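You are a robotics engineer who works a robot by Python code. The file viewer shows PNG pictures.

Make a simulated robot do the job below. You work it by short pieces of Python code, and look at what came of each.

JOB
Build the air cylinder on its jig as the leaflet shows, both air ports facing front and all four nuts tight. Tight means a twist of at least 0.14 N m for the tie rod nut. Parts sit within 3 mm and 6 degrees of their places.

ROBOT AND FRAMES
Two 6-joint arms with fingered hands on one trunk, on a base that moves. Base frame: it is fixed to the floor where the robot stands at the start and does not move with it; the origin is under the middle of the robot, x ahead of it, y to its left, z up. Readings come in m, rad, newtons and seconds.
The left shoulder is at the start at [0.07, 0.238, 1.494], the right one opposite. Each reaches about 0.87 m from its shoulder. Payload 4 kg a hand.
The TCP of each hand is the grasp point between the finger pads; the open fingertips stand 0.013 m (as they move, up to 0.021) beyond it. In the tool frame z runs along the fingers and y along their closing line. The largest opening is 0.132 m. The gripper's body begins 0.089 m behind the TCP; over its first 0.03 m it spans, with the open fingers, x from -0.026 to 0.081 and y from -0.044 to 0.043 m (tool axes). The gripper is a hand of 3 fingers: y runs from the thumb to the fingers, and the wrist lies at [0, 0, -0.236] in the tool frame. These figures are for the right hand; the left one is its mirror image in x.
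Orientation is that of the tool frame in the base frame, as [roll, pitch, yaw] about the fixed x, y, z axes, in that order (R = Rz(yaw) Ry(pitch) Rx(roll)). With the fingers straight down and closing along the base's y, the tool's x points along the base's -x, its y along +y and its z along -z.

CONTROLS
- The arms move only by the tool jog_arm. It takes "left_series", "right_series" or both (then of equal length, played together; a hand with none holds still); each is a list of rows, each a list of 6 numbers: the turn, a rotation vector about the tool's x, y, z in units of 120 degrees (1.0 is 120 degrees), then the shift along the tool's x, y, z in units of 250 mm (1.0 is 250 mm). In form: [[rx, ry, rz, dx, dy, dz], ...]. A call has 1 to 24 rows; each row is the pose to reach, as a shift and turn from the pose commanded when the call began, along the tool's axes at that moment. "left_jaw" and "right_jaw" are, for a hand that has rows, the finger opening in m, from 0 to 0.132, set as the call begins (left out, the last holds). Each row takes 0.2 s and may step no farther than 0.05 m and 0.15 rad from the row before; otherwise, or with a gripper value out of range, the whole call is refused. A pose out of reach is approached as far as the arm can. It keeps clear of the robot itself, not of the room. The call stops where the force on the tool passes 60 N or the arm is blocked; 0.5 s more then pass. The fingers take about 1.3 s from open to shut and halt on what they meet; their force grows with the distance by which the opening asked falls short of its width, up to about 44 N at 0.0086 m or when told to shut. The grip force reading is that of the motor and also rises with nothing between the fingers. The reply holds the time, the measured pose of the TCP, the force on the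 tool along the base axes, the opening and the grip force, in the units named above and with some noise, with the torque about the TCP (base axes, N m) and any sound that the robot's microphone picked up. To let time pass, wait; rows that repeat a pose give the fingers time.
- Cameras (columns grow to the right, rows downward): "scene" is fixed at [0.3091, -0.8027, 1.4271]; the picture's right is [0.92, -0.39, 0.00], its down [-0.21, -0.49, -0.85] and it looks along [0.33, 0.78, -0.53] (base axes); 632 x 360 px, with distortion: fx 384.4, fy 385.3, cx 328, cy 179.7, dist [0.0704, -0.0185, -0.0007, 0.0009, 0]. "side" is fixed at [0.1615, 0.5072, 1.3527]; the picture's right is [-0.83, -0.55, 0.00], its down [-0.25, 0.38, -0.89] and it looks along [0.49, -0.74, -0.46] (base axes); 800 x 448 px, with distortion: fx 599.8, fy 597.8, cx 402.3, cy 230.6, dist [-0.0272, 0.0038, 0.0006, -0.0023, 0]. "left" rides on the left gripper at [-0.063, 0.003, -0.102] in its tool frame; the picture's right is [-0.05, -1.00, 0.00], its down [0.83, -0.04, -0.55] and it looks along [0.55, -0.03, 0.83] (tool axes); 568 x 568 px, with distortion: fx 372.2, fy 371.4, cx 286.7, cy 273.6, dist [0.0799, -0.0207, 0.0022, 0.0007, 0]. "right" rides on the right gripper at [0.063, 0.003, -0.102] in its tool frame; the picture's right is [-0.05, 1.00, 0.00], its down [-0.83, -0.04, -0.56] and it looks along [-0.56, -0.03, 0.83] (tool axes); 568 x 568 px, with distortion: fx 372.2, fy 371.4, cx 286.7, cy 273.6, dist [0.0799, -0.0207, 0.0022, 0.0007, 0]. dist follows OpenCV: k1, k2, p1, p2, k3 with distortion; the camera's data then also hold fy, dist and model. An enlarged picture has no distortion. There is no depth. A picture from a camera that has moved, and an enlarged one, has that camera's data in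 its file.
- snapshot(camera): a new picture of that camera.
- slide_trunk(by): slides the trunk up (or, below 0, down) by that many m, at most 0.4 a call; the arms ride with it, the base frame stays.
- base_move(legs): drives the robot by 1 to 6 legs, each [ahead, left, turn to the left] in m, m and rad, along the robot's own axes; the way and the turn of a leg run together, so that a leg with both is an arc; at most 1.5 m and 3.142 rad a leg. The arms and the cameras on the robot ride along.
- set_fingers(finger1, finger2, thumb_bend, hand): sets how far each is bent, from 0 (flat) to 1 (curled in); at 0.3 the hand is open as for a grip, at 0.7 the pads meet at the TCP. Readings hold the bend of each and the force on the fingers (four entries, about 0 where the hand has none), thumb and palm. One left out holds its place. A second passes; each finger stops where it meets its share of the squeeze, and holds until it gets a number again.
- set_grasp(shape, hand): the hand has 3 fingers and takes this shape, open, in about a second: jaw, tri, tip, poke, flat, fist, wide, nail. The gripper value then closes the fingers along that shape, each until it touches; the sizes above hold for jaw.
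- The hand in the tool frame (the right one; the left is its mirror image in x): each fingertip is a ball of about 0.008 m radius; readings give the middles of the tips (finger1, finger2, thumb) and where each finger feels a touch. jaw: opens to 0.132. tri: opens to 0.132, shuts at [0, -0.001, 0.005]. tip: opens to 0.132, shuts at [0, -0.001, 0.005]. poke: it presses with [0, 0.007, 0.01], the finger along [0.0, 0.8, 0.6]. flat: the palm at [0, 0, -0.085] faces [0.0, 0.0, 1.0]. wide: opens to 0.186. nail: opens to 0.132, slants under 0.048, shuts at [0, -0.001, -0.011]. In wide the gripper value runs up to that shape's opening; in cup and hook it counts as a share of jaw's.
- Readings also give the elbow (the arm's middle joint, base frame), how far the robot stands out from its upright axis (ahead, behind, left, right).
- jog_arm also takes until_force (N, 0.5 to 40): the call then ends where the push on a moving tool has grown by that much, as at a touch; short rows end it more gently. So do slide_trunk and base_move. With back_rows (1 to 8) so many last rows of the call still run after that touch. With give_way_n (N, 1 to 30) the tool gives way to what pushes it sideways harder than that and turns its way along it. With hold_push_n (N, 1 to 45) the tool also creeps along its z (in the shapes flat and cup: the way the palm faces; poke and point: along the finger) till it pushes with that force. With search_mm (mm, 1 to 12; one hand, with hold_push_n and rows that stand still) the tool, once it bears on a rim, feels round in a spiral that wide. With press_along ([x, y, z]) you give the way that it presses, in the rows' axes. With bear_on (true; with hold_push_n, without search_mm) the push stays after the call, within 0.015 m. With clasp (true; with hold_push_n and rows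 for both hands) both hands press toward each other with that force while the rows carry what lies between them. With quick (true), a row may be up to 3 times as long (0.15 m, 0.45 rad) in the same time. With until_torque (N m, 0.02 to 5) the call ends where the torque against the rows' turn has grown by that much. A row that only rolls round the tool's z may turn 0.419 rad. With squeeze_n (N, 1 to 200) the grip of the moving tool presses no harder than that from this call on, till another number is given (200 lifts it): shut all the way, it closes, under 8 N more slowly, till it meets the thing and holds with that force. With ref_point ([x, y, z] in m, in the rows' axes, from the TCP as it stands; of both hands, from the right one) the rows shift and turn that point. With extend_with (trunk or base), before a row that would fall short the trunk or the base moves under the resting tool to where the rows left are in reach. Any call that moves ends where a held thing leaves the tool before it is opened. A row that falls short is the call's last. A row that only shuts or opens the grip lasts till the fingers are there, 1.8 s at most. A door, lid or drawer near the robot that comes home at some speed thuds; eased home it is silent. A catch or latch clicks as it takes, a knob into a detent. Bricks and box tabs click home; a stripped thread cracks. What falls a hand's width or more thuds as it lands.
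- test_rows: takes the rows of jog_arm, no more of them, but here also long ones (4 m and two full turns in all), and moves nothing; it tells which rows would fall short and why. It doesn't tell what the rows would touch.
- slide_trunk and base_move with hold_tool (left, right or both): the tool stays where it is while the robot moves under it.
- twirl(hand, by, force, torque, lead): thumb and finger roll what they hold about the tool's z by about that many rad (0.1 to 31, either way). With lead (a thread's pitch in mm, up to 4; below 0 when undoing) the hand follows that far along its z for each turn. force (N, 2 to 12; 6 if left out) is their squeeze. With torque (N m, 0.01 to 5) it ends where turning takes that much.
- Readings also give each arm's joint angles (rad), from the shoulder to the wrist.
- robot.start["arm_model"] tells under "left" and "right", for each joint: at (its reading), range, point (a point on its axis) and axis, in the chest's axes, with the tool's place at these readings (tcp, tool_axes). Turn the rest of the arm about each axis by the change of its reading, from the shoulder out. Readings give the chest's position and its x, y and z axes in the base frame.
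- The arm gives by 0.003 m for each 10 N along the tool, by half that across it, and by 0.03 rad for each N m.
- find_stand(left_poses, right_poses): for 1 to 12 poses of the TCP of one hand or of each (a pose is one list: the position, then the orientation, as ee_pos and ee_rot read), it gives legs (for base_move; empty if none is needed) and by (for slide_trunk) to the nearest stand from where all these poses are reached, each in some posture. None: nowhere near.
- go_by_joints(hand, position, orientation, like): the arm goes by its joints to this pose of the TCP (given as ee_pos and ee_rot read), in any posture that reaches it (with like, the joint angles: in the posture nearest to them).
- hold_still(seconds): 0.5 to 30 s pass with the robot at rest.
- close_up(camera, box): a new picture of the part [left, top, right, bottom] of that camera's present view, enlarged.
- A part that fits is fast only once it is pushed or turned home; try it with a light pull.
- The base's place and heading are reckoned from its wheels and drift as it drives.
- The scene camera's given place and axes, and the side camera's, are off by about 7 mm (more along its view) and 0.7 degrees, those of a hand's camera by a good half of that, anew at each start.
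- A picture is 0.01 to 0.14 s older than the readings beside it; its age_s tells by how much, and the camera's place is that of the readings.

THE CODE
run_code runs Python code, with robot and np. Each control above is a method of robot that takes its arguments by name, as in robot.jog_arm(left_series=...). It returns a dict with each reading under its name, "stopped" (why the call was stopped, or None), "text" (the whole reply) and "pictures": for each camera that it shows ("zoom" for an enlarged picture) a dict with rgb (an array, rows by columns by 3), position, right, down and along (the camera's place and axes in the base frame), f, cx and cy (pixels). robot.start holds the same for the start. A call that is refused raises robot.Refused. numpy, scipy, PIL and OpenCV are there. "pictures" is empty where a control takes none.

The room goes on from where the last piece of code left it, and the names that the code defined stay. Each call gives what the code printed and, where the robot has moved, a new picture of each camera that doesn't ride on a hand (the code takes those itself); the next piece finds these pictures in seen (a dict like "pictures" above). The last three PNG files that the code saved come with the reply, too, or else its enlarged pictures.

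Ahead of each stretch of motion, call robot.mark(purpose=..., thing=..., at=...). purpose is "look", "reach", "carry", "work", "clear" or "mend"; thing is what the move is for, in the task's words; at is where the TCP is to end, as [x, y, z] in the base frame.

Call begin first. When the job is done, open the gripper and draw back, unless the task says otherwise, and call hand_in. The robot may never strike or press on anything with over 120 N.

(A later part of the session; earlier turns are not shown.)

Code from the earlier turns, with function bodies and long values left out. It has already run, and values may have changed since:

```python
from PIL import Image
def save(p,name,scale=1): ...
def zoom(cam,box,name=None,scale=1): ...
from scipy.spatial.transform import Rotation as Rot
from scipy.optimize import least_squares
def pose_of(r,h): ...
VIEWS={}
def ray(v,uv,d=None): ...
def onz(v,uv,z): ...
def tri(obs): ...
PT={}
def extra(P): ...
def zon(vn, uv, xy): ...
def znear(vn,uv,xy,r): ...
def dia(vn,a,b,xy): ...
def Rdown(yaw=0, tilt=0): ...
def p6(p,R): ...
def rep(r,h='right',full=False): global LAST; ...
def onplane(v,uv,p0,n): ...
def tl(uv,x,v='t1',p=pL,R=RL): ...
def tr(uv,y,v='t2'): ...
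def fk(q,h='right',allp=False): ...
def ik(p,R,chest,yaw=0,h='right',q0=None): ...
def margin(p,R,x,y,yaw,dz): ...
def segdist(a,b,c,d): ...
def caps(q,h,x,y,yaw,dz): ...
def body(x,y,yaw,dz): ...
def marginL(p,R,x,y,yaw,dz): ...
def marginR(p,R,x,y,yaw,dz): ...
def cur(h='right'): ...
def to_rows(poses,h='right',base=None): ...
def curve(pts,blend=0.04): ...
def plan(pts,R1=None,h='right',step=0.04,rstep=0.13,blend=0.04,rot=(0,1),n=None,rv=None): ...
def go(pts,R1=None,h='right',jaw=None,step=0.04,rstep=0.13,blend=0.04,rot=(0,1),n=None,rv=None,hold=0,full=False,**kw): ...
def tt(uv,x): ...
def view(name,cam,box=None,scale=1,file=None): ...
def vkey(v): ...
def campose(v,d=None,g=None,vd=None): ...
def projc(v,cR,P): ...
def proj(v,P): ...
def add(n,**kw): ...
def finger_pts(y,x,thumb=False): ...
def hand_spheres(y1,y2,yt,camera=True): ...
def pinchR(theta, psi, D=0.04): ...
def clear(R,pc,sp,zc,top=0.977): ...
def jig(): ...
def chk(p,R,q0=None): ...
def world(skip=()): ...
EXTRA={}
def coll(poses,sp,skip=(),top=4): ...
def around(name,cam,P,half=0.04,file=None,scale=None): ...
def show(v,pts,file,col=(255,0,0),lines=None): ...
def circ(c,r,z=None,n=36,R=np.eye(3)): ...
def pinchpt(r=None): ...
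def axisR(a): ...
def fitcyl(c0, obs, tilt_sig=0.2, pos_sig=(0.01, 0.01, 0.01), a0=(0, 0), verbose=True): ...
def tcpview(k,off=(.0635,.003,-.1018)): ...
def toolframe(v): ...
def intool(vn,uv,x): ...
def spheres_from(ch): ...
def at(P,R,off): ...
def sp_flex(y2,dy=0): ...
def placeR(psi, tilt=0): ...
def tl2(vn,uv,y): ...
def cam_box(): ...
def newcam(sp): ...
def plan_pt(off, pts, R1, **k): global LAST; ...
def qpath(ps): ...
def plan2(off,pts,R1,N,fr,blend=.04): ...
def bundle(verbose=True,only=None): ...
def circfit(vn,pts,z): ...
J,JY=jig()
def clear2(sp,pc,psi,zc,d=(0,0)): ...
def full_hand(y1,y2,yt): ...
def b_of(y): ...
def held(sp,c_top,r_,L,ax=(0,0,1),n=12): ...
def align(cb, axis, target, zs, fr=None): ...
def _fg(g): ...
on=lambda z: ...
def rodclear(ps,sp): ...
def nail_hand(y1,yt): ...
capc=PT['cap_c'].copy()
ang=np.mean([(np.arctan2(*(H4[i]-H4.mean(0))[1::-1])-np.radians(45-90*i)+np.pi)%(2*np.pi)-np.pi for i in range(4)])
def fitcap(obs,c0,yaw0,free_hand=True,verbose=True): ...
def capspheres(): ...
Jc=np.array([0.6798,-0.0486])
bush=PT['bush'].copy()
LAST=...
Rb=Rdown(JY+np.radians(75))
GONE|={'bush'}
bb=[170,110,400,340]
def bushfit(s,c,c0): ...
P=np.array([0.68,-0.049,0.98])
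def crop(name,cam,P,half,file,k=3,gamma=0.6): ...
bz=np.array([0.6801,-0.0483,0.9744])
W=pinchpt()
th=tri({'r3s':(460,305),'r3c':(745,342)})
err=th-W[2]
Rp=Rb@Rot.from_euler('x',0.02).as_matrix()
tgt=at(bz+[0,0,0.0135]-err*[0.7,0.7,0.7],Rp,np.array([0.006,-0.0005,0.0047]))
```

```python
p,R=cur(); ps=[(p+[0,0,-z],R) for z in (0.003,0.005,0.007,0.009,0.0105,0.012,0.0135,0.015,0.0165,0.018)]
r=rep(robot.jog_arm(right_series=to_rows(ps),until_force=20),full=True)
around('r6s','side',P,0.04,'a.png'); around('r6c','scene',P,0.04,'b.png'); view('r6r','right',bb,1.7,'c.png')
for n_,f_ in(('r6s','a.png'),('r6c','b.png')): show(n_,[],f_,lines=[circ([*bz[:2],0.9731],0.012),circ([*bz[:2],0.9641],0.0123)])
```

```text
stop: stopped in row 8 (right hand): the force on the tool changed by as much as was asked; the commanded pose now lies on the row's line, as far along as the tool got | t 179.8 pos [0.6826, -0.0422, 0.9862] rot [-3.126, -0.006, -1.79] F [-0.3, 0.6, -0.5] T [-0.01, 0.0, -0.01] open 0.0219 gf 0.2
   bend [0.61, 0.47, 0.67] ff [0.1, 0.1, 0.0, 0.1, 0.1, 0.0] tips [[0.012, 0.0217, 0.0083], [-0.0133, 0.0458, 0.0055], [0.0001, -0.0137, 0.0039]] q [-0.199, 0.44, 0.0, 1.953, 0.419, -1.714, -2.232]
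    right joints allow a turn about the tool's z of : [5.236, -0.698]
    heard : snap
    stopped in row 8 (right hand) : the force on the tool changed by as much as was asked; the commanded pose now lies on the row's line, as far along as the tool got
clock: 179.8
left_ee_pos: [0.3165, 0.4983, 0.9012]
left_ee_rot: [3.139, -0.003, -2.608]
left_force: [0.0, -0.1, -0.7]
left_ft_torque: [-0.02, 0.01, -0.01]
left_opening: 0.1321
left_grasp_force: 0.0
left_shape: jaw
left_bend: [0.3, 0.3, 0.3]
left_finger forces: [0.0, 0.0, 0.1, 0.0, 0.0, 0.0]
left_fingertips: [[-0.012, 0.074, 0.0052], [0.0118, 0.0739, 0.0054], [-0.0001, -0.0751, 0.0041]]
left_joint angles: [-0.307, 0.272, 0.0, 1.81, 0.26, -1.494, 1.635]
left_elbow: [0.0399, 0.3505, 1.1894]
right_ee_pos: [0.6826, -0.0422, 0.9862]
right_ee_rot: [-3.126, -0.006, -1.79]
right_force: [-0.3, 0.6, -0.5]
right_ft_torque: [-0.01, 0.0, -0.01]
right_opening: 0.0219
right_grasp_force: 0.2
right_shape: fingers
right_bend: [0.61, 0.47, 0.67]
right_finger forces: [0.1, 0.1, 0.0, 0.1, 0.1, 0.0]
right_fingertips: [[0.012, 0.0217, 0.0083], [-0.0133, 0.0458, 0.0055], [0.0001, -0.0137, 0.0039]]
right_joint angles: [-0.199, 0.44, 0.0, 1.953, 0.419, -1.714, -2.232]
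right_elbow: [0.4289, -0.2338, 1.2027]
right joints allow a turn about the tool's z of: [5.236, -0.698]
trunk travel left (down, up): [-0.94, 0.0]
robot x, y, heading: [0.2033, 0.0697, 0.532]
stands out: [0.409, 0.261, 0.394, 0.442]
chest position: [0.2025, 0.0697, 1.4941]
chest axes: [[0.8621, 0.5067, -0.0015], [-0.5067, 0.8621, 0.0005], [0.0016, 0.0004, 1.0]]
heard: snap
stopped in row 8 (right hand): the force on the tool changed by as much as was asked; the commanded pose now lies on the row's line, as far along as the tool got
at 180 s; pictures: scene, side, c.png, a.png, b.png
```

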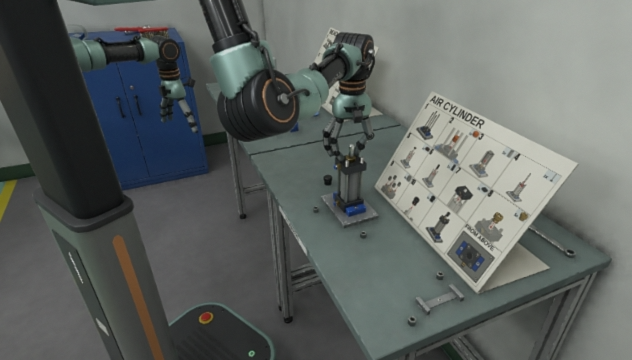

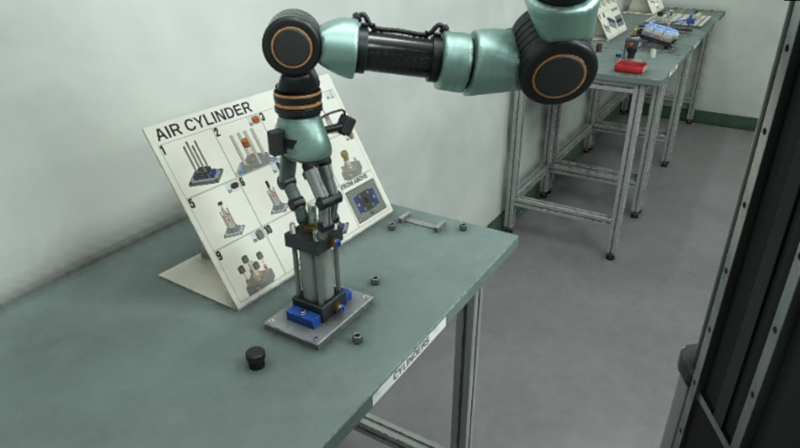

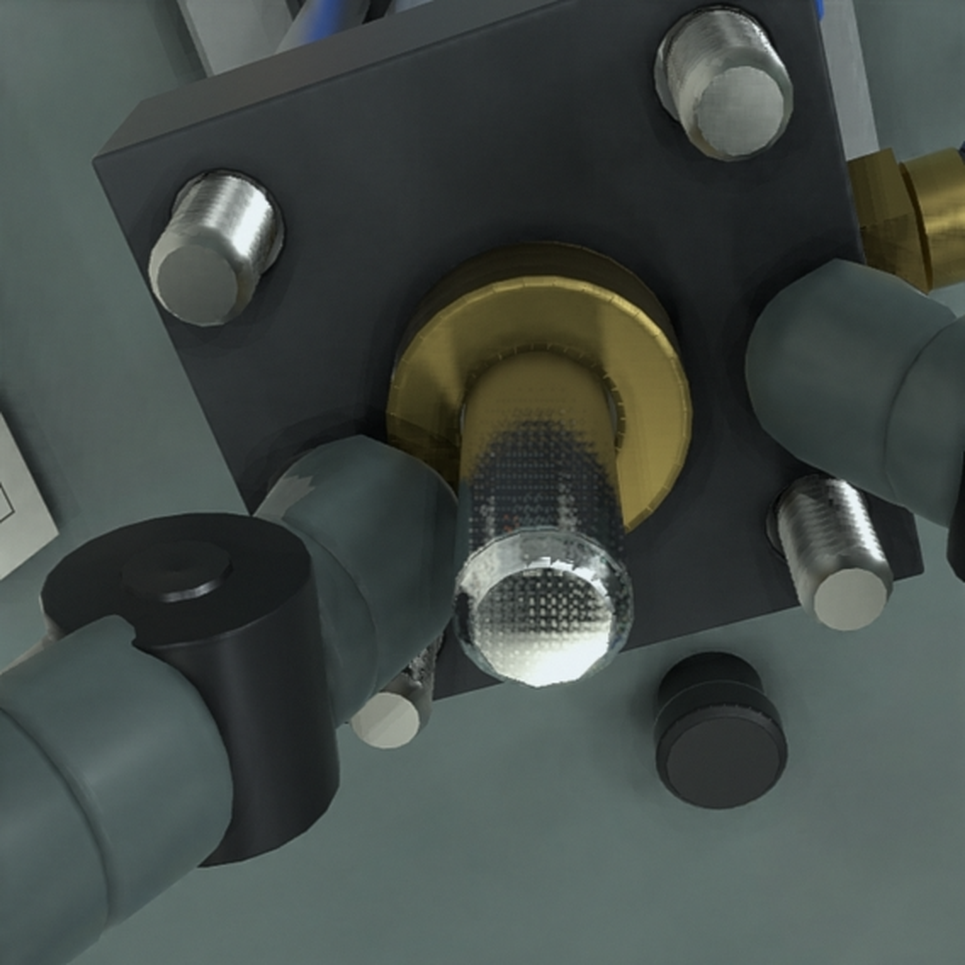

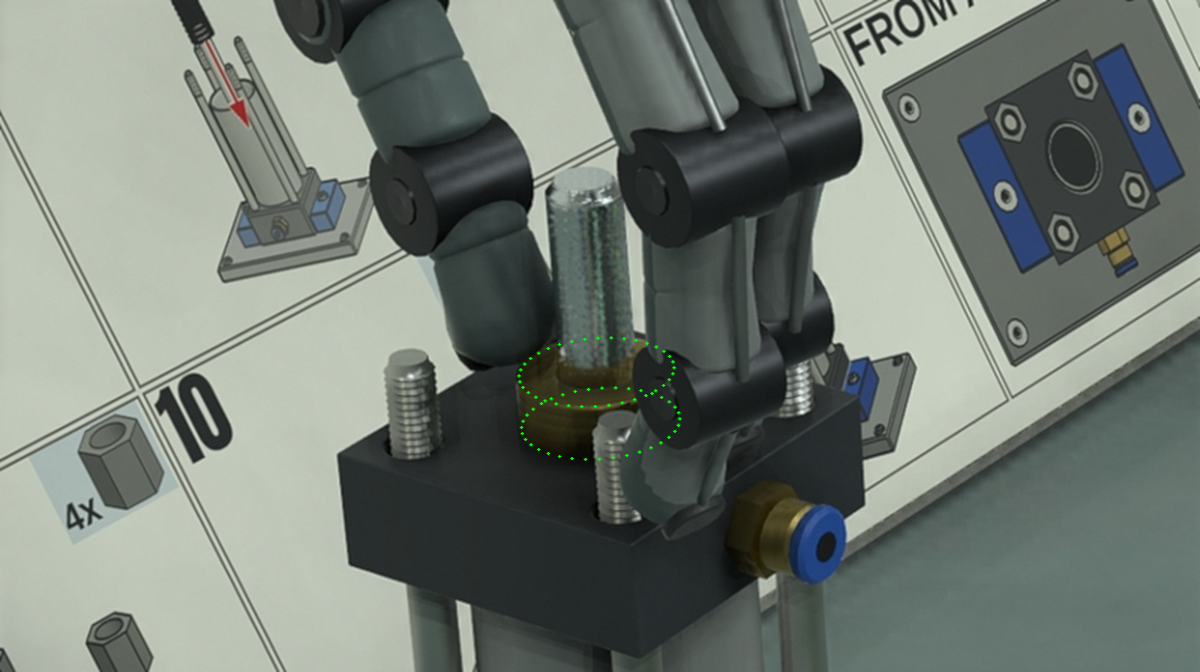

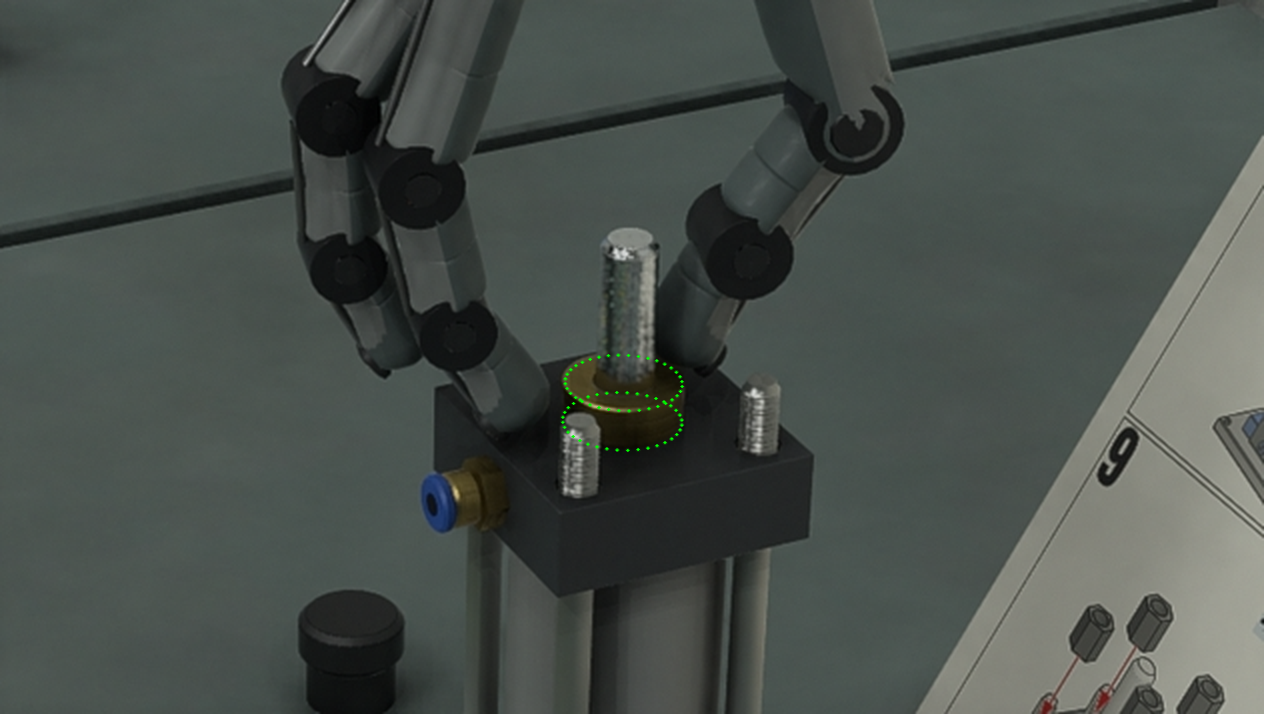

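```python
EXTRA['bushJ']=(bz[:2],0.0125,0.9731)
def crop2(name,cam,P,half,size=520,gamma=0.75):
    v=around(name,cam,P,0.01)
    u=(proj(v,np.array(P,float))+.5)/v['scale']-.5; h=half*v['f']/np.linalg.norm(np.array(P)-campose(v)[0])
    H,W=np.asarray(v['rgb']).shape[:2]; n=int(2*h); x0=int(np.clip(u[0]-h,0,W-n)); y0=int(np.clip(u[1]-h,0,H-n))
    w=dict(v); w['rgb']=(255*(np.asarray(v['rgb'])[y0:y0+n,x0:x0+n]/255.)**gamma).astype('uint8'); w['cx']=v['cx']-x0; w['cy']=v['cy']-y0; w['scale']=size/n; VIEWS[name]=w; return w
def tile(names,file,lines=None,cols=None):
    ims=[]
    for i,n in enumerate(names):
        show(n,[],'_t.png',lines=lines[i] if lines else None); ims.append(np.array(Image.open('_t.png').convert('RGB')))
    h=max(i.shape[0] for i in ims); w=max(i.shape[1] for i in ims); ims=[np.pad(i,((0,h-i.shape[0]),(0,w-i.shape[1]),(0,0))) for i in ims]
    cols=cols or len(ims); Image.fromarray(np.vstack([np.hstack(ims[i:i+cols]) for i in range(0,len(ims),cols)])).save(file)
    import os; os.remove('_t.png')
for n in 'ABCD':
    crop2('N%ss'%n,'side',PT['nut'+n]-[0,0,.004],0.013,400); crop2('N%sc'%n,'scene',PT['nut'+n]-[0,0,.004],0.013,400)
tile(['NAs','NBs','NCs','NDs','NAc','NBc','NCc','NDc'],'a.png',cols=4)
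```

```text
at 180 s; pictures: a.png
```

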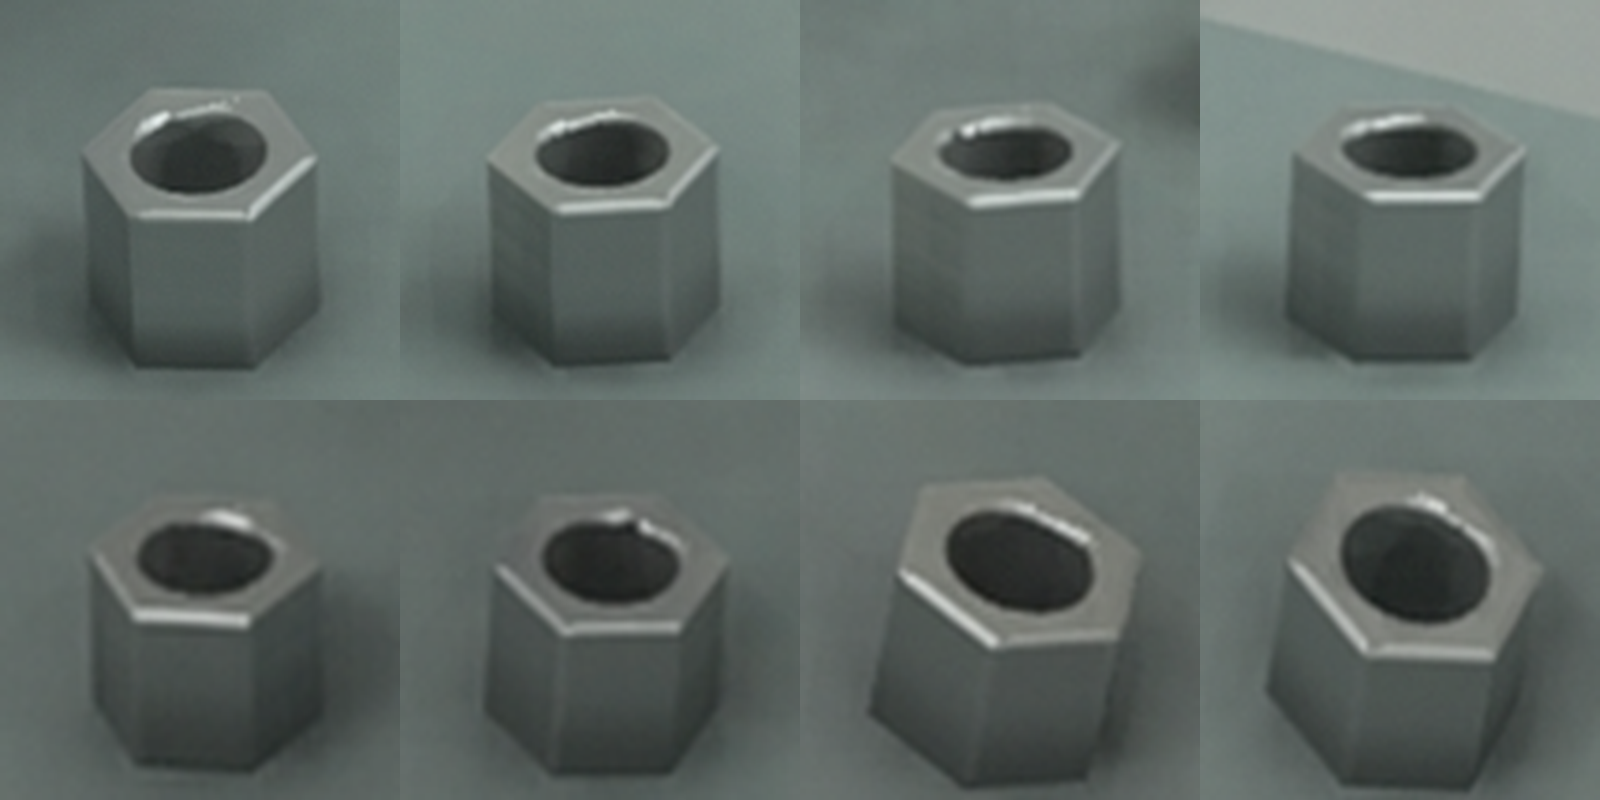

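```python
NV={'A':{'NAs':[(83,153),(129,217),(252,219),(318,158),(270,90),(152,88)],'NAc':[(89,553),(137,620),(250,624),(323,568)]},
    'B':{'NBs':[(87,163),(154,211),(270,207),(321,149),(255,96),(143,101)],'NBc':[(94,567),(161,633),(280,632),(329,563)]},
    'C':{'NCs':[(91,160),(166,205),(281,198),(322,145),(250,102),(137,108)],'NCc':[(98,572),(195,646),(316,638),(342,555),(246,477),(123,486)]},
    'D':{'NDs':[(93,154),(163,200),(281,199),(327,150),(258,104),(143,106)],'NDc':[(87,563),(164,657),(294,660),(344,570),(265,476),(137,474)]}}
NUT={}
for n,d in NV.items():
    def f(x):
        out=[]
        for vn,pts in d.items():
            V=np.array([[x[0]+x[4]*np.cos(x[3]+k*np.pi/3),x[1]+x[4]*np.sin(x[3]+k*np.pi/3),x[2]] for k in range(6)]); U_=proj(VIEWS[vn],V)
            for u in pts: e=U_-u; out.append(e[np.argmin((e*e).sum(1))])
        return np.concatenate(out)
    best=min((least_squares(f,[*PT['nut'+n],a0,.0075],x_scale=[1e-3,1e-3,1e-3,.1,1e-3]) for a0 in (0,.35,.7)),key=lambda s_:s_.cost)
    NUT[n]=(best.x[:3],best.x[3]%(np.pi/3)); print(n,best.x[:3],'corner heading',np.degrees(best.x[3]%(np.pi/3)),'R',best.x[4],'rms px',np.sqrt(np.mean(best.fun**2)))
# free range for three-finger grip
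def free_range(y1,y2,yt,nut_tool,zball,rod='tr_mp',others=True):
    sp=hand_spheres(y1,y2,yt,camera=False); N=PT[rod][:2]; inward=np.arctan2(*(Jc-N)[::-1]); out=[]
    for a in np.arange(-180,180,3):
        R=Rdown(inward+np.radians(a)+np.pi); p=np.r_[N,zball]-R@np.r_[nut_tool,0.0047]; W=sp[1]@R.T+p
        def cl(c,r_,zt):
            dxy=np.linalg.norm(W[:,:2]-c,axis=1)-r_; return (np.where(W[:,2]>zt,np.hypot(np.maximum(dxy,0),W[:,2]-zt),dxy)-sp[2]).min()*1000
        out.append((a,cl(Jc,.006,1.0055),cl(Jc,.0125,.9731),min(min(cl(PT[k][:2],.004,.979),cl(PT[k][:2],.0075,.976)) for k in('tr_pp','tr_mp','tr_mm','tr_pm') if k!=rod)))
    return np.array(out)
for nm,args in (('closed',(9.3,9.3,10.3,[0,.0032])),('open',(16,16,16,[0,.0032]))):
    for zb in (0.9745,0.987):
        o=free_range(*args,zb); m=o[:,1:].min(1); print(nm,zb,'tool x rel. inward, clear>1.5:',o[m>1.5,0].astype(int).tolist(),'max',m.max().round(1))
```

```text
A [ 0.5972 -0.043   0.8155] corner heading 1.112303670767701 R 0.0135071589613033 rms px 52.331147782766685
B [ 0.6631 -0.1803  0.8168] corner heading 12.409804027439938 R 0.014262937896736444 rms px 45.56274158856513
C [ 0.7514 -0.3566  0.82  ] corner heading 9.864974510987965 R 0.013019474982741351 rms px 51.26338498562689
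D [ 0.6355 -0.4328  0.822 ] corner heading 59.63431665651959 R 0.011848096238709211 rms px 51.8065559628164
closed 0.9745 tool x rel. inward, clear>1.5: [-159, -156, -153, -150, -147, -144, -141, -138, -42, -39, -36, -33, -30, -27, -24, -21] max 4.2
closed 0.987 tool x rel. inward, clear>1.5: [-180, -177, -174, -171, -168, -165, -162, -159, -156, -153, -150, -147, -144, -141, -138, -135, -132, -129, -126, -54, -51, -48, -45, -42, -39, -36, -33, -30, -27, -24, -21, -18, -15, -12, -9, -6, -3, 0, 3, 6, 9, 12, 15, 18, 162, 165, 168, 171, 174, 177] max 10.0
open 0.9745 tool x rel. inward, clear>1.5: [-177, -174, -171, -168, -165, -162, -159, -156, -153, -150, -147, -144, -141, -39, -36, -33, -30, -27, -24, -21, -18, -15, -12, -9, -6, -3] max 6.9
open 0.987 tool x rel. inward, clear>1.5: [-180, -177, -174, -171, -168, -165, -162, -159, -156, -153, -150, -147, -144, -141, -138, -135, -132, -129, -126, -54, -51, -48, -45, -42, -39, -36, -33, -30, -27, -24, -21, -18, -15, -12, -9, -6, -3, 0, 3, 6, 9, 12, 15, 18, 162, 165, 168, 171, 174, 177] max 12.4
at 180 s; pictures: none, as the robot has not moved
```

```python
for n,d in NV.items():
    for vn in d:
        if vn.endswith('c') and d[vn][0][1]>400: d[vn]=[(a,b-400) for a,b in d[vn]]
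def fithex(d,c0,zsig=.01,Rfix=None):
    def f(x):
        out=[]
        for vn,pts in d.items():
            V=np.array([[x[0]+x[4]*np.cos(x[3]+k*np.pi/3),x[1]+x[4]*np.sin(x[3]+k*np.pi/3),x[2]] for k in range(6)]); U_=proj(VIEWS[vn],V)
            for u in pts: e=U_-u; out.append(e[np.argmin((e*e).sum(1))])
        return np.r_[np.concatenate(out),(x[2]-c0[2])/zsig,0 if Rfix is None else (x[4]-Rfix)/2e-5]
    best=min((least_squares(f,[*c0,a0,.0075],x_scale=[1e-3,1e-3,1e-3,.1,1e-3]) for a0 in (0,.35,.7)),key=lambda s_:s_.cost)
    return best.x[:3],best.x[3]%(np.pi/3),best.x[4],np.sqrt(np.mean(best.fun**2))
for n,d in NV.items():
    c_,a_,R_,e_=fithex(d,PT['nut'+n]); NUT[n]=(c_,a_); print(n,c_,'corner heading',np.degrees(a_).round(1),'R',R_,'rms',e_)
EXTRA['tubeJ']=(Jc,.023,0.944)
def static(p,R,sp,skip=(),top=3):
    global LAST
    L0=LAST; LAST=dict(LAST,right_ee_pos=p,right_ee_rot=Rot.from_matrix(R).as_euler('xyz'))
    try: return coll([(p,R)],sp,skip,top)
    finally: LAST=L0
P3=np.array([0,0.0032,0.0047])
for n in 'ABCD':
    c_,a_=NUT[n]
    for k in range(-4,2):
        yaw=a_+np.radians(30+60*k)-np.pi/2; R_=Rdown(yaw); q=at([*c_[:2],0.8298],R_,P3)
        print(n,round(np.degrees(yaw)),chk(q,R_)[:2],end=' '); static(q,R_,full_hand(18,18,18),skip=('nut'+n,))
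```

```text
A [ 0.5938 -0.0279  0.8306] corner heading 31.5 R 0.007549239290916607 rms 2.010386645330891
B [ 0.6629 -0.1667  0.8306] corner heading 39.0 R 0.007522168105513066 rms 1.7053070237048125
C [ 0.7518 -0.3442  0.8307] corner heading 42.5 R 0.007552105475557026 rms 2.18778843712925
D [ 0.6351 -0.4182  0.8307] corner heading 34.8 R 0.0075450234382355786 rms 1.4613444649651426
A -269 (array([-0.32,  0.14,  0.  ,  1.62,  0.14, -1.3 , -2.63]), np.float64(0.0)) clearance [('port', (-9.5, 'palm', 0)), ('capJ', (-5.6, 'th', 0)), ('tr_mp', (-1.0, 'th', 0))]
A -209 (array([-0.8 ,  0.76,  0.  ,  2.14,  0.51, -1.07, -3.  ]), np.float64(0.1736)) clearance [('tubeJ', (-8.9, 'cam', 0)), ('capJ', (-6.3, 'cam', 0)), ('port', (-6.2, 'cam', 0))]
A -149 (array([-1.15,  2.19,  0.  ,  2.22,  0.6 , -0.41, -3.  ]), np.float64(0.2015)) clearance [('port', (-4.4, 'palm', 0)), ('plate', (4.3, 'f1', 0)), ('rear', (11.3, 'f1', 0))]
A -89 (array([-0.34,  0.13,  0.  ,  1.63,  0.13, -1.3 ,  0.52]), np.float64(0.0)) clearance [('port', (-4.8, 'f2', 0)), ('plate', (1.0, 'f2', 0)), ('rear', (3.6, 'f2', 0))]
A -29 (array([-0.34,  0.14,  0.  ,  1.63,  0.14, -1.29, -0.53]), np.float64(0.0)) clearance [('port', (-14.8, 'box', 0)), ('plate', (3.5, 'f2', 0)), ('capJ', (4.7, 'box', 0))]
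A 31 (array([-0.33,  0.15,  0.  ,  1.63,  0.14, -1.3 , -1.58]), np.float64(0.0)) clearance [('port', (-6.9, 'palm', 0)), ('capJ', (4.2, 'box', 0)), ('tr_mp', (10.2, 'box', 0))]
B -261 (array([-0.33,  0.54,  0.  ,  1.45,  0.57, -1.14, -2.84]), np.float64(0.0)) clearance [('plate', (29.0, 'f2', 0)), ('capJ', (29.9, 'box', 0)), ('tr_mm', (34.2, 'box', 0))]
B -201 (array([-1.15,  1.56,  0.  ,  1.92,  0.82, -0.43, -3.  ]), np.float64(0.1371)) clearance [('plate', (12.7, 'th', 0)), ('blue', (20.4, 'th', 0)), ('rear', (25.1, 'th', 0))]
B -141 (array([-1.15,  2.02,  0.  ,  2.13,  0.43, -0.53, -3.  ]), np.float64(0.2011)) clearance [('plate', (15.7, 'th', 0)), ('capJ', (31.3, 'cam', 0)), ('blue', (35.8, 'th', 0))]
B -81 (array([-0.35,  0.55,  0.  ,  1.47,  0.57, -1.13,  0.32]), np.float64(0.0)) clearance [('capJ', (3.4, 'cam', 0)), ('tr_mm', (7.5, 'cam', 0)), ('tubeJ', (16.1, 'cam', 0))]
B -21 (array([-0.35,  0.55,  0.  ,  1.46,  0.58, -1.13, -0.74]), np.float64(0.0)) clearance [('plate', (8.6, 'f1', 0)), ('blue', (22.1, 'f1', 0)), ('rear', (32.2, 'f1', 0))]
B 39 (array([-0.34,  0.55,  0.  ,  1.45,  0.58, -1.13, -1.79]), np.float64(0.0)) clearance [('plate', (9.3, 'f2', 0)), ('blue', (27.4, 'f2', 0)), ('capJ', (39.8, 'f2', 0))]
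C -257 (array([-0.35,  0.83,  0.  ,  1.19,  0.84, -0.94, -3.  ]), np.float64(0.0583)) clearance [('holdB', (8.4, 'f1', 0)), ('leaflet', (16.7, 'th', 0)), ('holdA', (42.0, 'f1', 0))]
C -197 (array([-1.15,  1.48,  0.  ,  1.66,  0.65, -0.35, -3.  ]), np.float64(0.1408)) clearance [('holdB', (-2.9, 'f1', 0)), ('leaflet', (34.9, 'f1', 0)), ('holdA', (46.7, 'f2', 0))]
C -137 (array([-0.08,  0.77,  0.  ,  0.77, -2.14,  0.97, -2.43]), np.float64(0.0)) clearance [('holdB', (-2.7, 'f2', 0)), ('leaflet', (20.8, 'f1', 0)), ('holdA', (68.6, 'th', 0))]
C -77 (array([-0.08,  0.77,  0.  ,  0.76,  1.01, -0.96, -0.35]), np.float64(0.0)) clearance [('holdB', (15.4, 'f2', 0)), ('leaflet', (18.3, 'f2', 0)), ('holdA', (40.9, 'th', 0))]
C -17 (array([-0.06,  0.77,  0.  ,  0.74,  1.01, -0.96, -1.41]), np.float64(0.0)) clearance [('holdB', (-0.5, 'th', 0)), ('leaflet', (26.4, 'f2', 0)), ('holdA', (56.9, 'th', 0))]
C 43 (array([-0.05,  0.77,  0.  ,  0.72,  1.  , -0.97, -2.47]), np.float64(0.0)) clearance [('holdB', (7.5, 'th', 0)), ('leaflet', (28.9, 'th', 0)), ('holdA', (56.7, 'f1', 0))]
D -265 (array([-0.7 ,  0.93,  0.  ,  1.22,  1.12, -0.68, -3.  ]), np.float64(0.0348)) clearance [('holdA', (1.3, 'th', 0)), ('holdB', (65.4, 'th', 0)), ('nutC', (87.8, 'th', 0))]
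D -205 (array([-1.15,  1.16,  0.  ,  1.58,  0.46, -0.35, -3.  ]), np.float64(0.1077)) clearance [('holdA', (14.1, 'th', 0)), ('holdB', (89.8, 'th', 0)), ('nutC', (90.4, 'th', 0))]
D -145 (array([-0.58,  0.89,  0.  ,  1.01, -1.8 ,  0.73, -2.31]), np.float64(0.0)) clearance [('holdA', (9.0, 'f1', 0)), ('holdB', (81.8, 'f1', 0)), ('nutC', (111.0, 'f1', 0))]
D -85 (array([-0.58,  0.89,  0.  ,  1.  ,  1.35, -0.73, -0.23]), np.float64(0.0)) clearance [('holdA', (2.0, 'f1', 0)), ('holdB', (74.4, 'f2', 0)), ('nutC', (88.8, 'f1', 0))]
D -25 (array([-0.57,  0.89,  0.  ,  0.99,  1.36, -0.73, -1.3 ]), np.float64(0.0)) clearance [('holdA', (4.8, 'f2', 0)), ('holdB', (81.3, 'f2', 0)), ('nutC', (89.6, 'f2', 0))]
D 35 (array([-0.56,  0.89,  0.  ,  0.98,  1.35, -0.74, -2.35]), np.float64(0.0)) clearance [('holdA', (20.7, 'th', 0)), ('holdB', (92.4, 'th', 0)), ('nutC', (112.3, 'f2', 0))]
at 180 s; pictures: none, as the robot has not moved
```

```python
import inspect
print(EXTRA.keys() if isinstance(EXTRA,dict) else EXTRA)
print(PT)
print(NUT)
view('sc_all','scene',[0,0,632,360],2,'a.png'); view('sd_all','side',[0,0,800,448],1.5,'b.png')
```

```text
dict_keys(['tubeJ', 'prodJ', 'holdA0', 'holdB0', 'holdA1', 'holdB1', 'holdA2', 'holdB2', 'holdA3', 'holdB3', 'holdA4', 'holdB4', 'holdA5', 'holdB5', 'capJ0', 'capJ1', 'capJ2', 'capJ3', 'capJ4', 'capJ5', 'capJ6', 'capJ7', 'capJ8', 'capJ9', 'capJ10', 'capJ11', 'capJ12', 'capJ13', 'capJ14', 'capJ15', 'capJ16', 'capJ17', 'capJ18', 'capJ19', 'capJ20', 'capJ21', 'capJ22', 'capJ23', 'capJ24', 'capJ25', 'capJ26', 'capJ27', 'capJ28', 'capJ29', 'capJ30', 'capJ31', 'capJ32', 'capJ33', 'capJ34', 'capJ35', 'capJ36', 'capJ37', 'capJ38', 'capJ39', 'capJ40', 'capJ41', 'capJ42', 'capJ43', 'capJ44', 'capJ45', 'capJ46', 'capJ47', 'capJ48', 'capJ49', 'capJ50',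 'capJ51', 'capJ52', 'capJ53', 'capJ54', 'capJ55', 'capJ56', 'capJ57', 'capJ58', 'capJ59', 'capJ60', 'capJ61', 'capJ62', 'capJ63', 'capJ64', 'capJ65', 'capJ66', 'capJ67', 'capJ68', 'capJ69', 'capJ70', 'capJ71', 'capJ72', 'capJ73', 'capJ74', 'capJ75', 'capJ76', 'capJ77', 'capJ78', 'capJ79', 'capJ80', 'port0', 'port1', 'bushJ'])
{'scr_mp': array([0.636 , 0.0108, 0.8327]), 'scr_mm': array([ 0.6411, -0.1114,  0.8327]), 'scr_pm': array([ 0.7233, -0.1084,  0.8327]), 'blue_p': array([ 0.6781, -0.0105,  0.8501]), 'blue_m': array([ 0.6814, -0.0869,  0.8497]), 'nutA': array([ 0.5937, -0.0278,  0.8308]), 'nutB': array([ 0.663 , -0.1665,  0.8309]), 'nutC': array([ 0.7518, -0.344 ,  0.8308]), 'nutD': array([ 0.6352, -0.418 ,  0.8308]), 'bush': array([ 0.5638, -0.104 ,  0.839 ]), 'rodtop': array([0.5671, 0.035 , 0.954 ]), 'knob': array([0.6759, 0.0863, 0.8413]), 'ring': array([ 0.5881, -0.1844,  0.8281]), 'bump': array([ 0.7259, -0.1538,  0.8305]), 'cap_c': array([ 0.6087, -0.3456,  0.8437]), 'cap_1': array([ 0.6041, -0.3168,  0.8438]), 'cap_2': array([ 0.6374, -0.3411,  0.8438]), 'cap_3': array([ 0.6132, -0.3744,  0.8438]), 'cap_4': array([ 0.5799, -0.3501,  0.8438]), 'hold': array([ 0.7138, -0.3943,  0.8237]), 'tube': array([ 0.7146, -0.2587,  0.9038]), 'spring': array([ 0.6411, -0.2484,  0.8616]), 'tr_pp': array([ 0.6995, -0.0274,  0.9792]), 'tr_mp': array([ 0.6583, -0.0289,  0.9792]), 'tr_mm': array([ 0.6601, -0.0701,  0.9793]), 'tr_pm': array([ 0.7012, -0.0686,  0.9792]), 'dip1': array([ 0.7069, -0.1511,  1.0156]), 'dipT': array([ 0.7077, -0.2315,  1.0206]), 'pip1': array([ 0.7068, -0.142 ,  1.0488]), 'pipT': array([ 0.705 , -0.2484,  1.0494]), 'tip1': array([ 0.7134, -0.1665,  0.9996]), 'tip2': array([ 0.7368, -0.1691,  0.9991]), 'tipT': array([ 0.7179, -0.2244,  1.0007]), 'bump_edge':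 array([ 0.739 , -0.1644,  0.8318]), 'scr_pp': array([0.7182, 0.0143, 0.8329])}
{'A': (array([ 0.5938, -0.0279,  0.8306]), np.float64(0.5489564555993495)), 'B': (array([ 0.6629, -0.1667,  0.8306]), np.float64(0.6810725345922013)), 'C': (array([ 0.7518, -0.3442,  0.8307]), np.float64(0.7424294115872729)), 'D': (array([ 0.6351, -0.4182,  0.8307]), np.float64(0.6072997324599769))}
at 180 s; pictures: a.png, b.png
```

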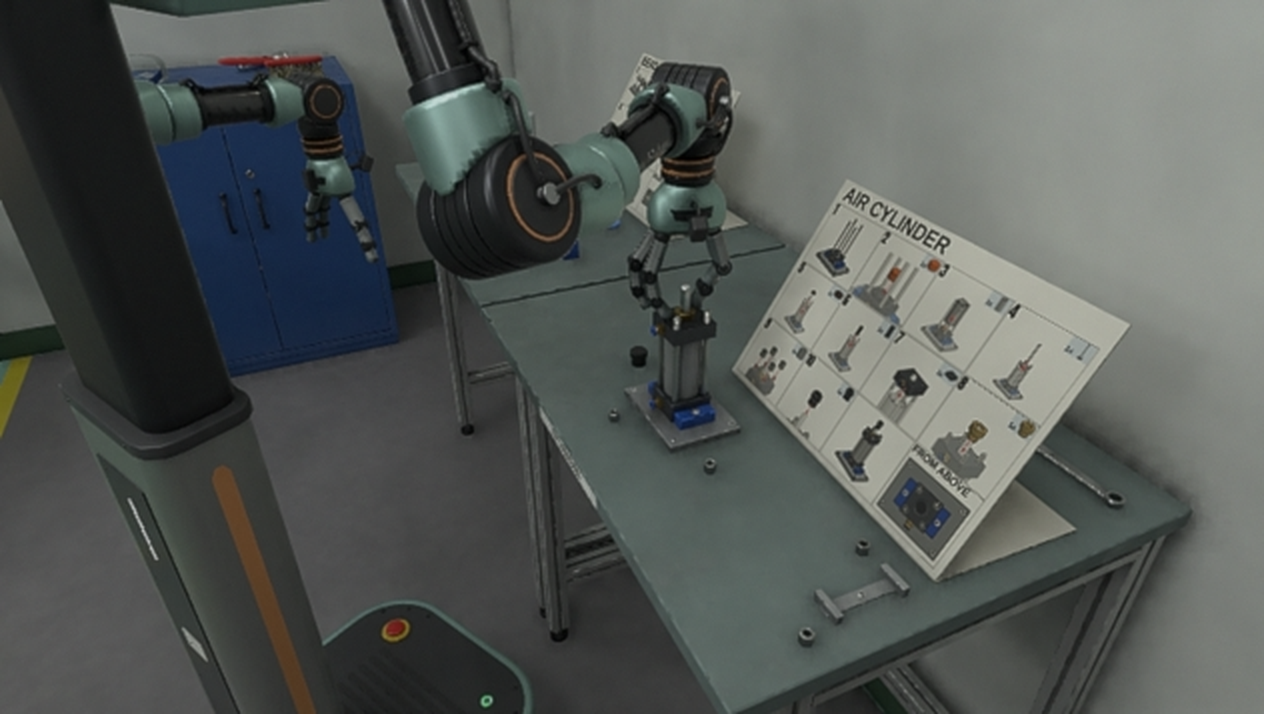

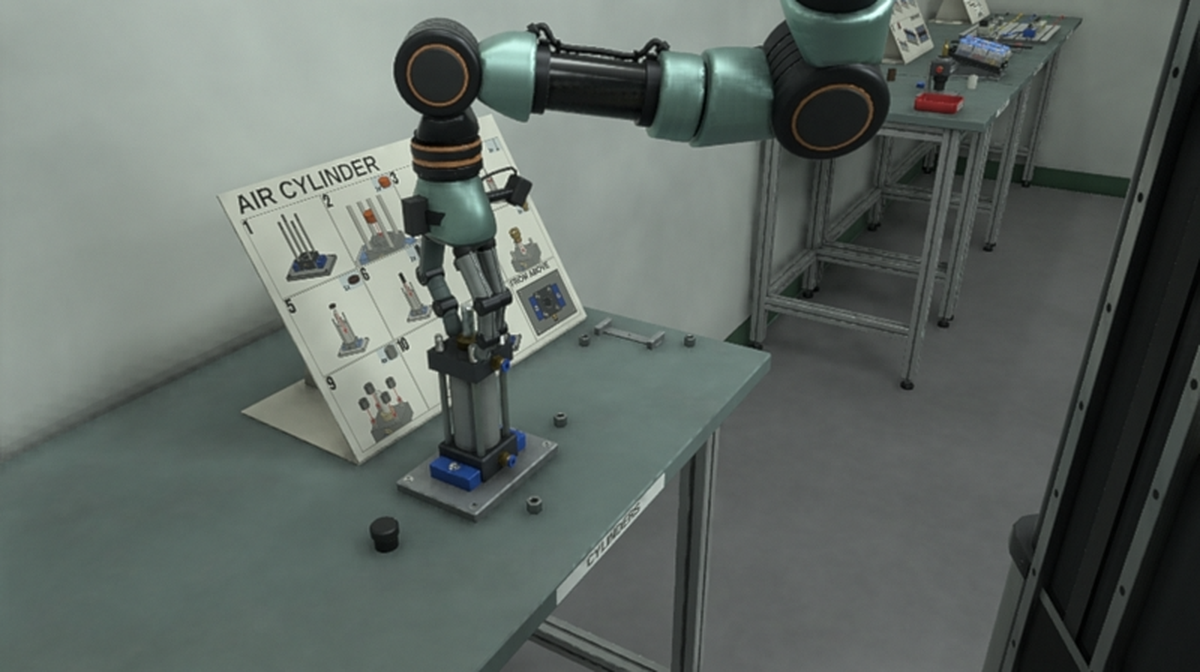

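```python
import time
view('lf9','side',[205,215,305,305],2.2,'a.png')
view('lf10','scene',[362,160,452,250],2.5,'b.png')
print(GONE)
P3=np.array([0,0.0032,0.0047])
p,R=cur()
sp=hand_spheres(21.7,45.8,13.7)
ps=plan([p+R@[0,-.002,0]+[0,0,.044]],None,step=.03)
coll(ps,sp); print(len(ps))
```

```text
{'bush', 'spring', 'prod', 'bump', 'cap', 'ring', 'piston', 'tube'}
clearance [('prodJ', (3.0, 'th', 0)), ('bushJ', (9.1, 'th', 0)), ('tr_mp', (9.2, 'f2', 0)), ('tr_pp', (9.5, 'th', 0))]
2
at 180 s; pictures: a.png, b.png
```

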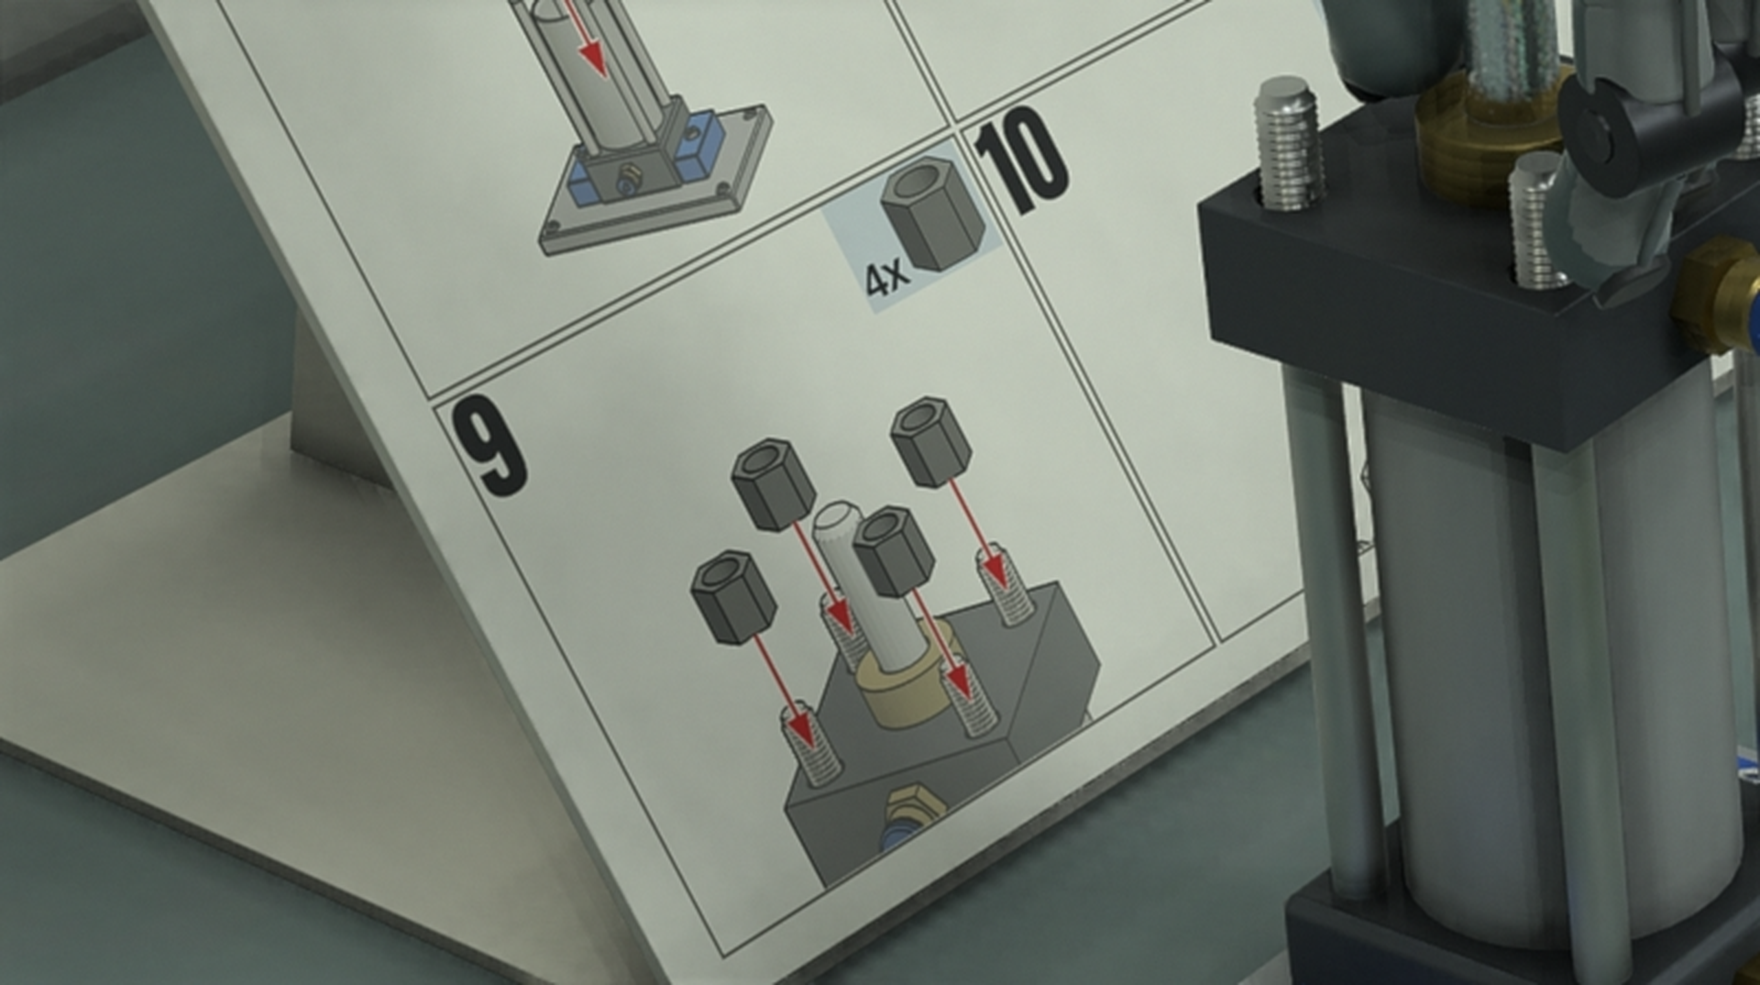

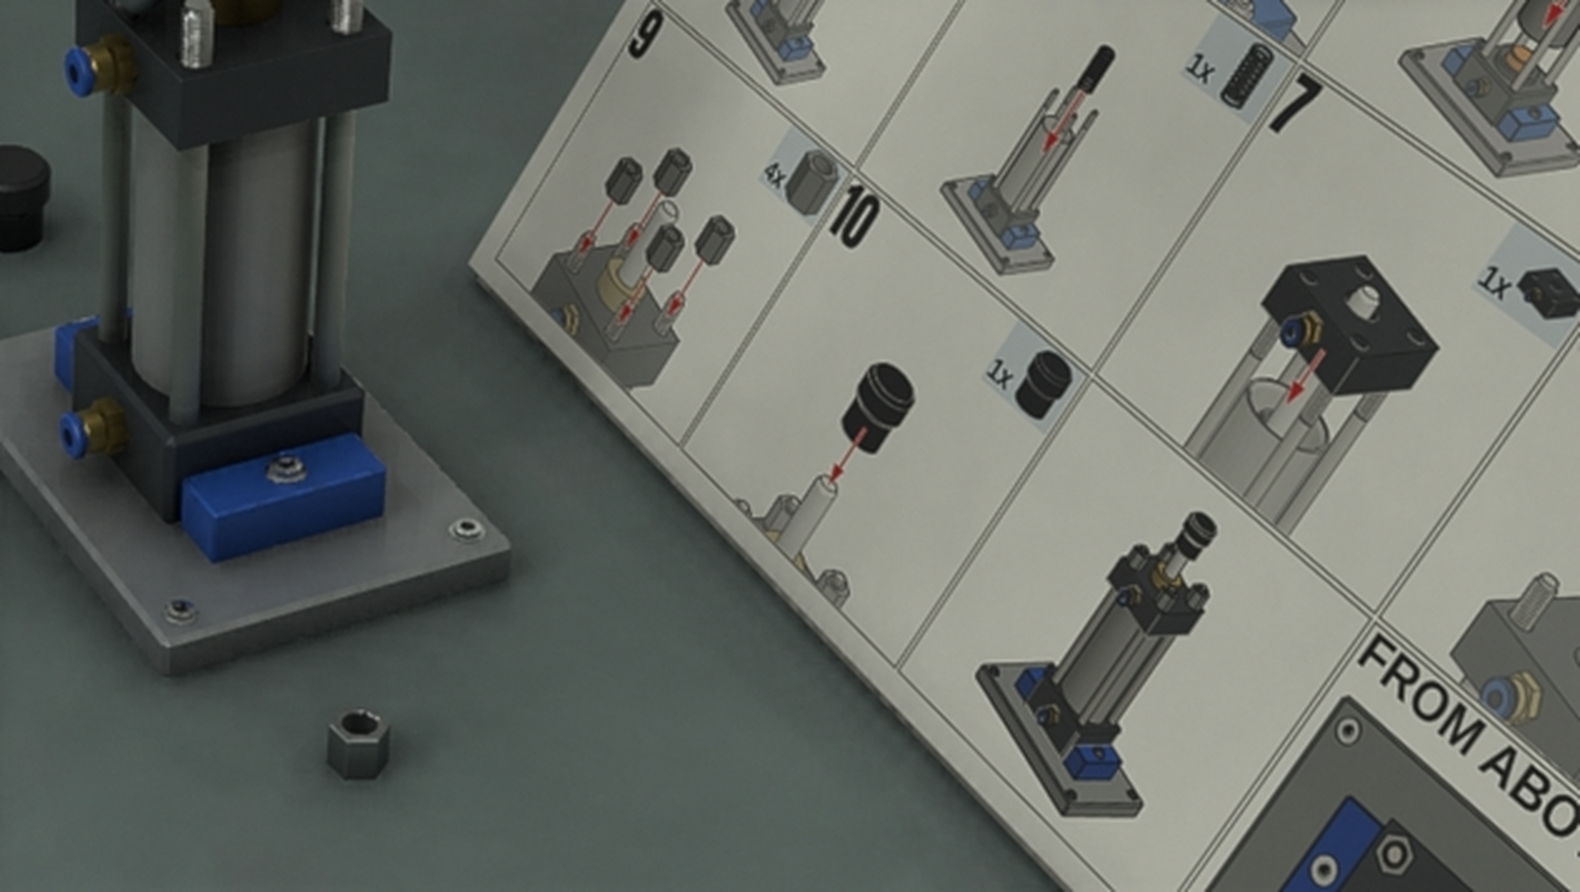

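```python
p,R=cur()
pc=p+R@[0,-.002,0]+[0,0,.044]
robot.mark(purpose='clear',thing='brass bush',at=pc.tolist())
go([pc],None,step=.03)
RB=Rdown(np.radians(99.0)); NB=NUT['B'][0]
pre=at([NB[0],NB[1],0.848],RB,P3)
ps=plan([[0.672,-0.110,1.035],[pre[0],pre[1]-.004,0.99],[pre[0],pre[1],0.90],pre],RB,step=.045,blend=.05,rot=(0,.6))
sp=full_hand(21,21,21); coll(ps,sp); qpath(ps); print(len(ps),pre)
print(robot.test_rows(right_series=to_rows(ps))['text'])
```

```text
stop: None | t 180.7 pos [0.6827, -0.0421, 1.0321] rot [-3.125, -0.006, -1.79] F [-0.4, -0.1, 0.9] T [0.01, -0.01, 0.02] open 0.0146 gf 0.0
   bend [0.67, 0.47, 0.68] ff [0.0, 0.0, 0.0, 0.1, 0.0, 0.1] tips [[0.0122, 0.014, 0.0048], [-0.0133, 0.0458, 0.0055], [0.0001, -0.0137, 0.0039]] q [-0.176, 0.522, 0.0, 2.061, 0.513, -1.815, -2.152]
    right joints allow a turn about the tool's z of : [5.061, -0.873]
clearance [('nutB', (13.5, 'f2', 7)), ('prodJ', (16.8, 'f2', 0)), ('capJ', (31.7, 'box', 7)), ('plate', (32.0, 'f2', 7))]
q min [-0.59  0.59  0.    1.53  0.59 -1.77 -2.79  0.  ] max [-0.22  1.09  0.    2.09  0.9  -1.18 -2.13  0.  ] max step [0.17 0.24 0.   0.14 0.16 0.26 0.22 0.  ]
8 [ 0.6661 -0.1662  0.8527]
every row is in reach
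right fingertips at the last pose, as now bent (base frame): [[0.655, -0.181, 0.846], [0.62, -0.162, 0.846], [0.681, -0.165, 0.847]]
at 181 s; pictures: scene, side
```

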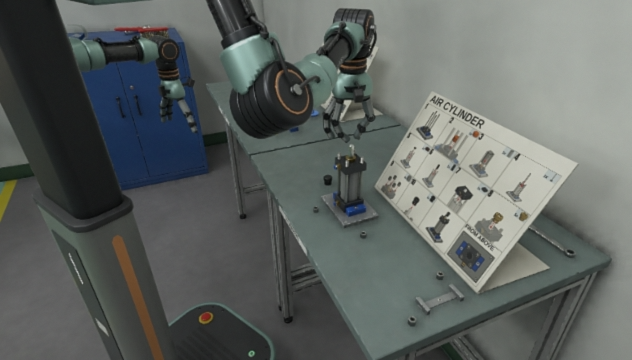

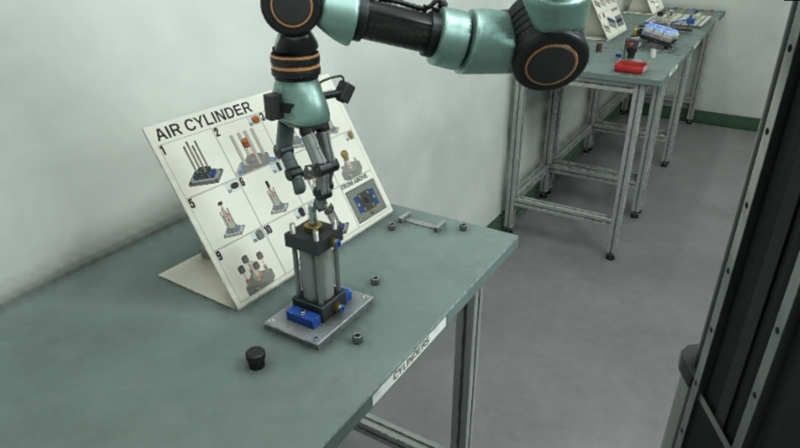

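```python
robot.mark(purpose='reach',thing='tie rod nut',at=at([NB[0],NB[1],0.830],RB,P3).tolist())
r=rep(robot.jog_arm(right_series=to_rows(ps),right_jaw=0.020))
view('hB','right',[170,170,400,400],1.7,'a.png')
crop2('sB','side',[NB[0],NB[1],.84],.03,size=700); crop2('cB','scene',[NB[0],NB[1],.84],.03,size=700); tile(['sB','cB'],'b.png')
print(proj(VIEWS['hB'],NB))
```

```text
stop: None | t 182.7 pos [0.6679, -0.1676, 0.8505] rot [3.138, 0.002, -1.417] F [0.0, -0.7, -0.4] T [0.03, 0.01, 0.02] open 0.0195 gf 0.2
   bend [0.64, 0.64, 0.64] ff [0.0, 0.0, 0.1, 0.0, 0.1, 0.0] tips [[0.0118, 0.0176, 0.005], [-0.0121, 0.0176, 0.0046], [-0.001, -0.0186, 0.0041]] q [-0.367, 0.588, 0.0, 1.524, 0.6, -1.166, -2.793]
    right joints allow a turn about the tool's z of : [5.76, -0.175]
[573.1459 241.9255]
at 183 s; pictures: scene, side, a.png, b.png
```

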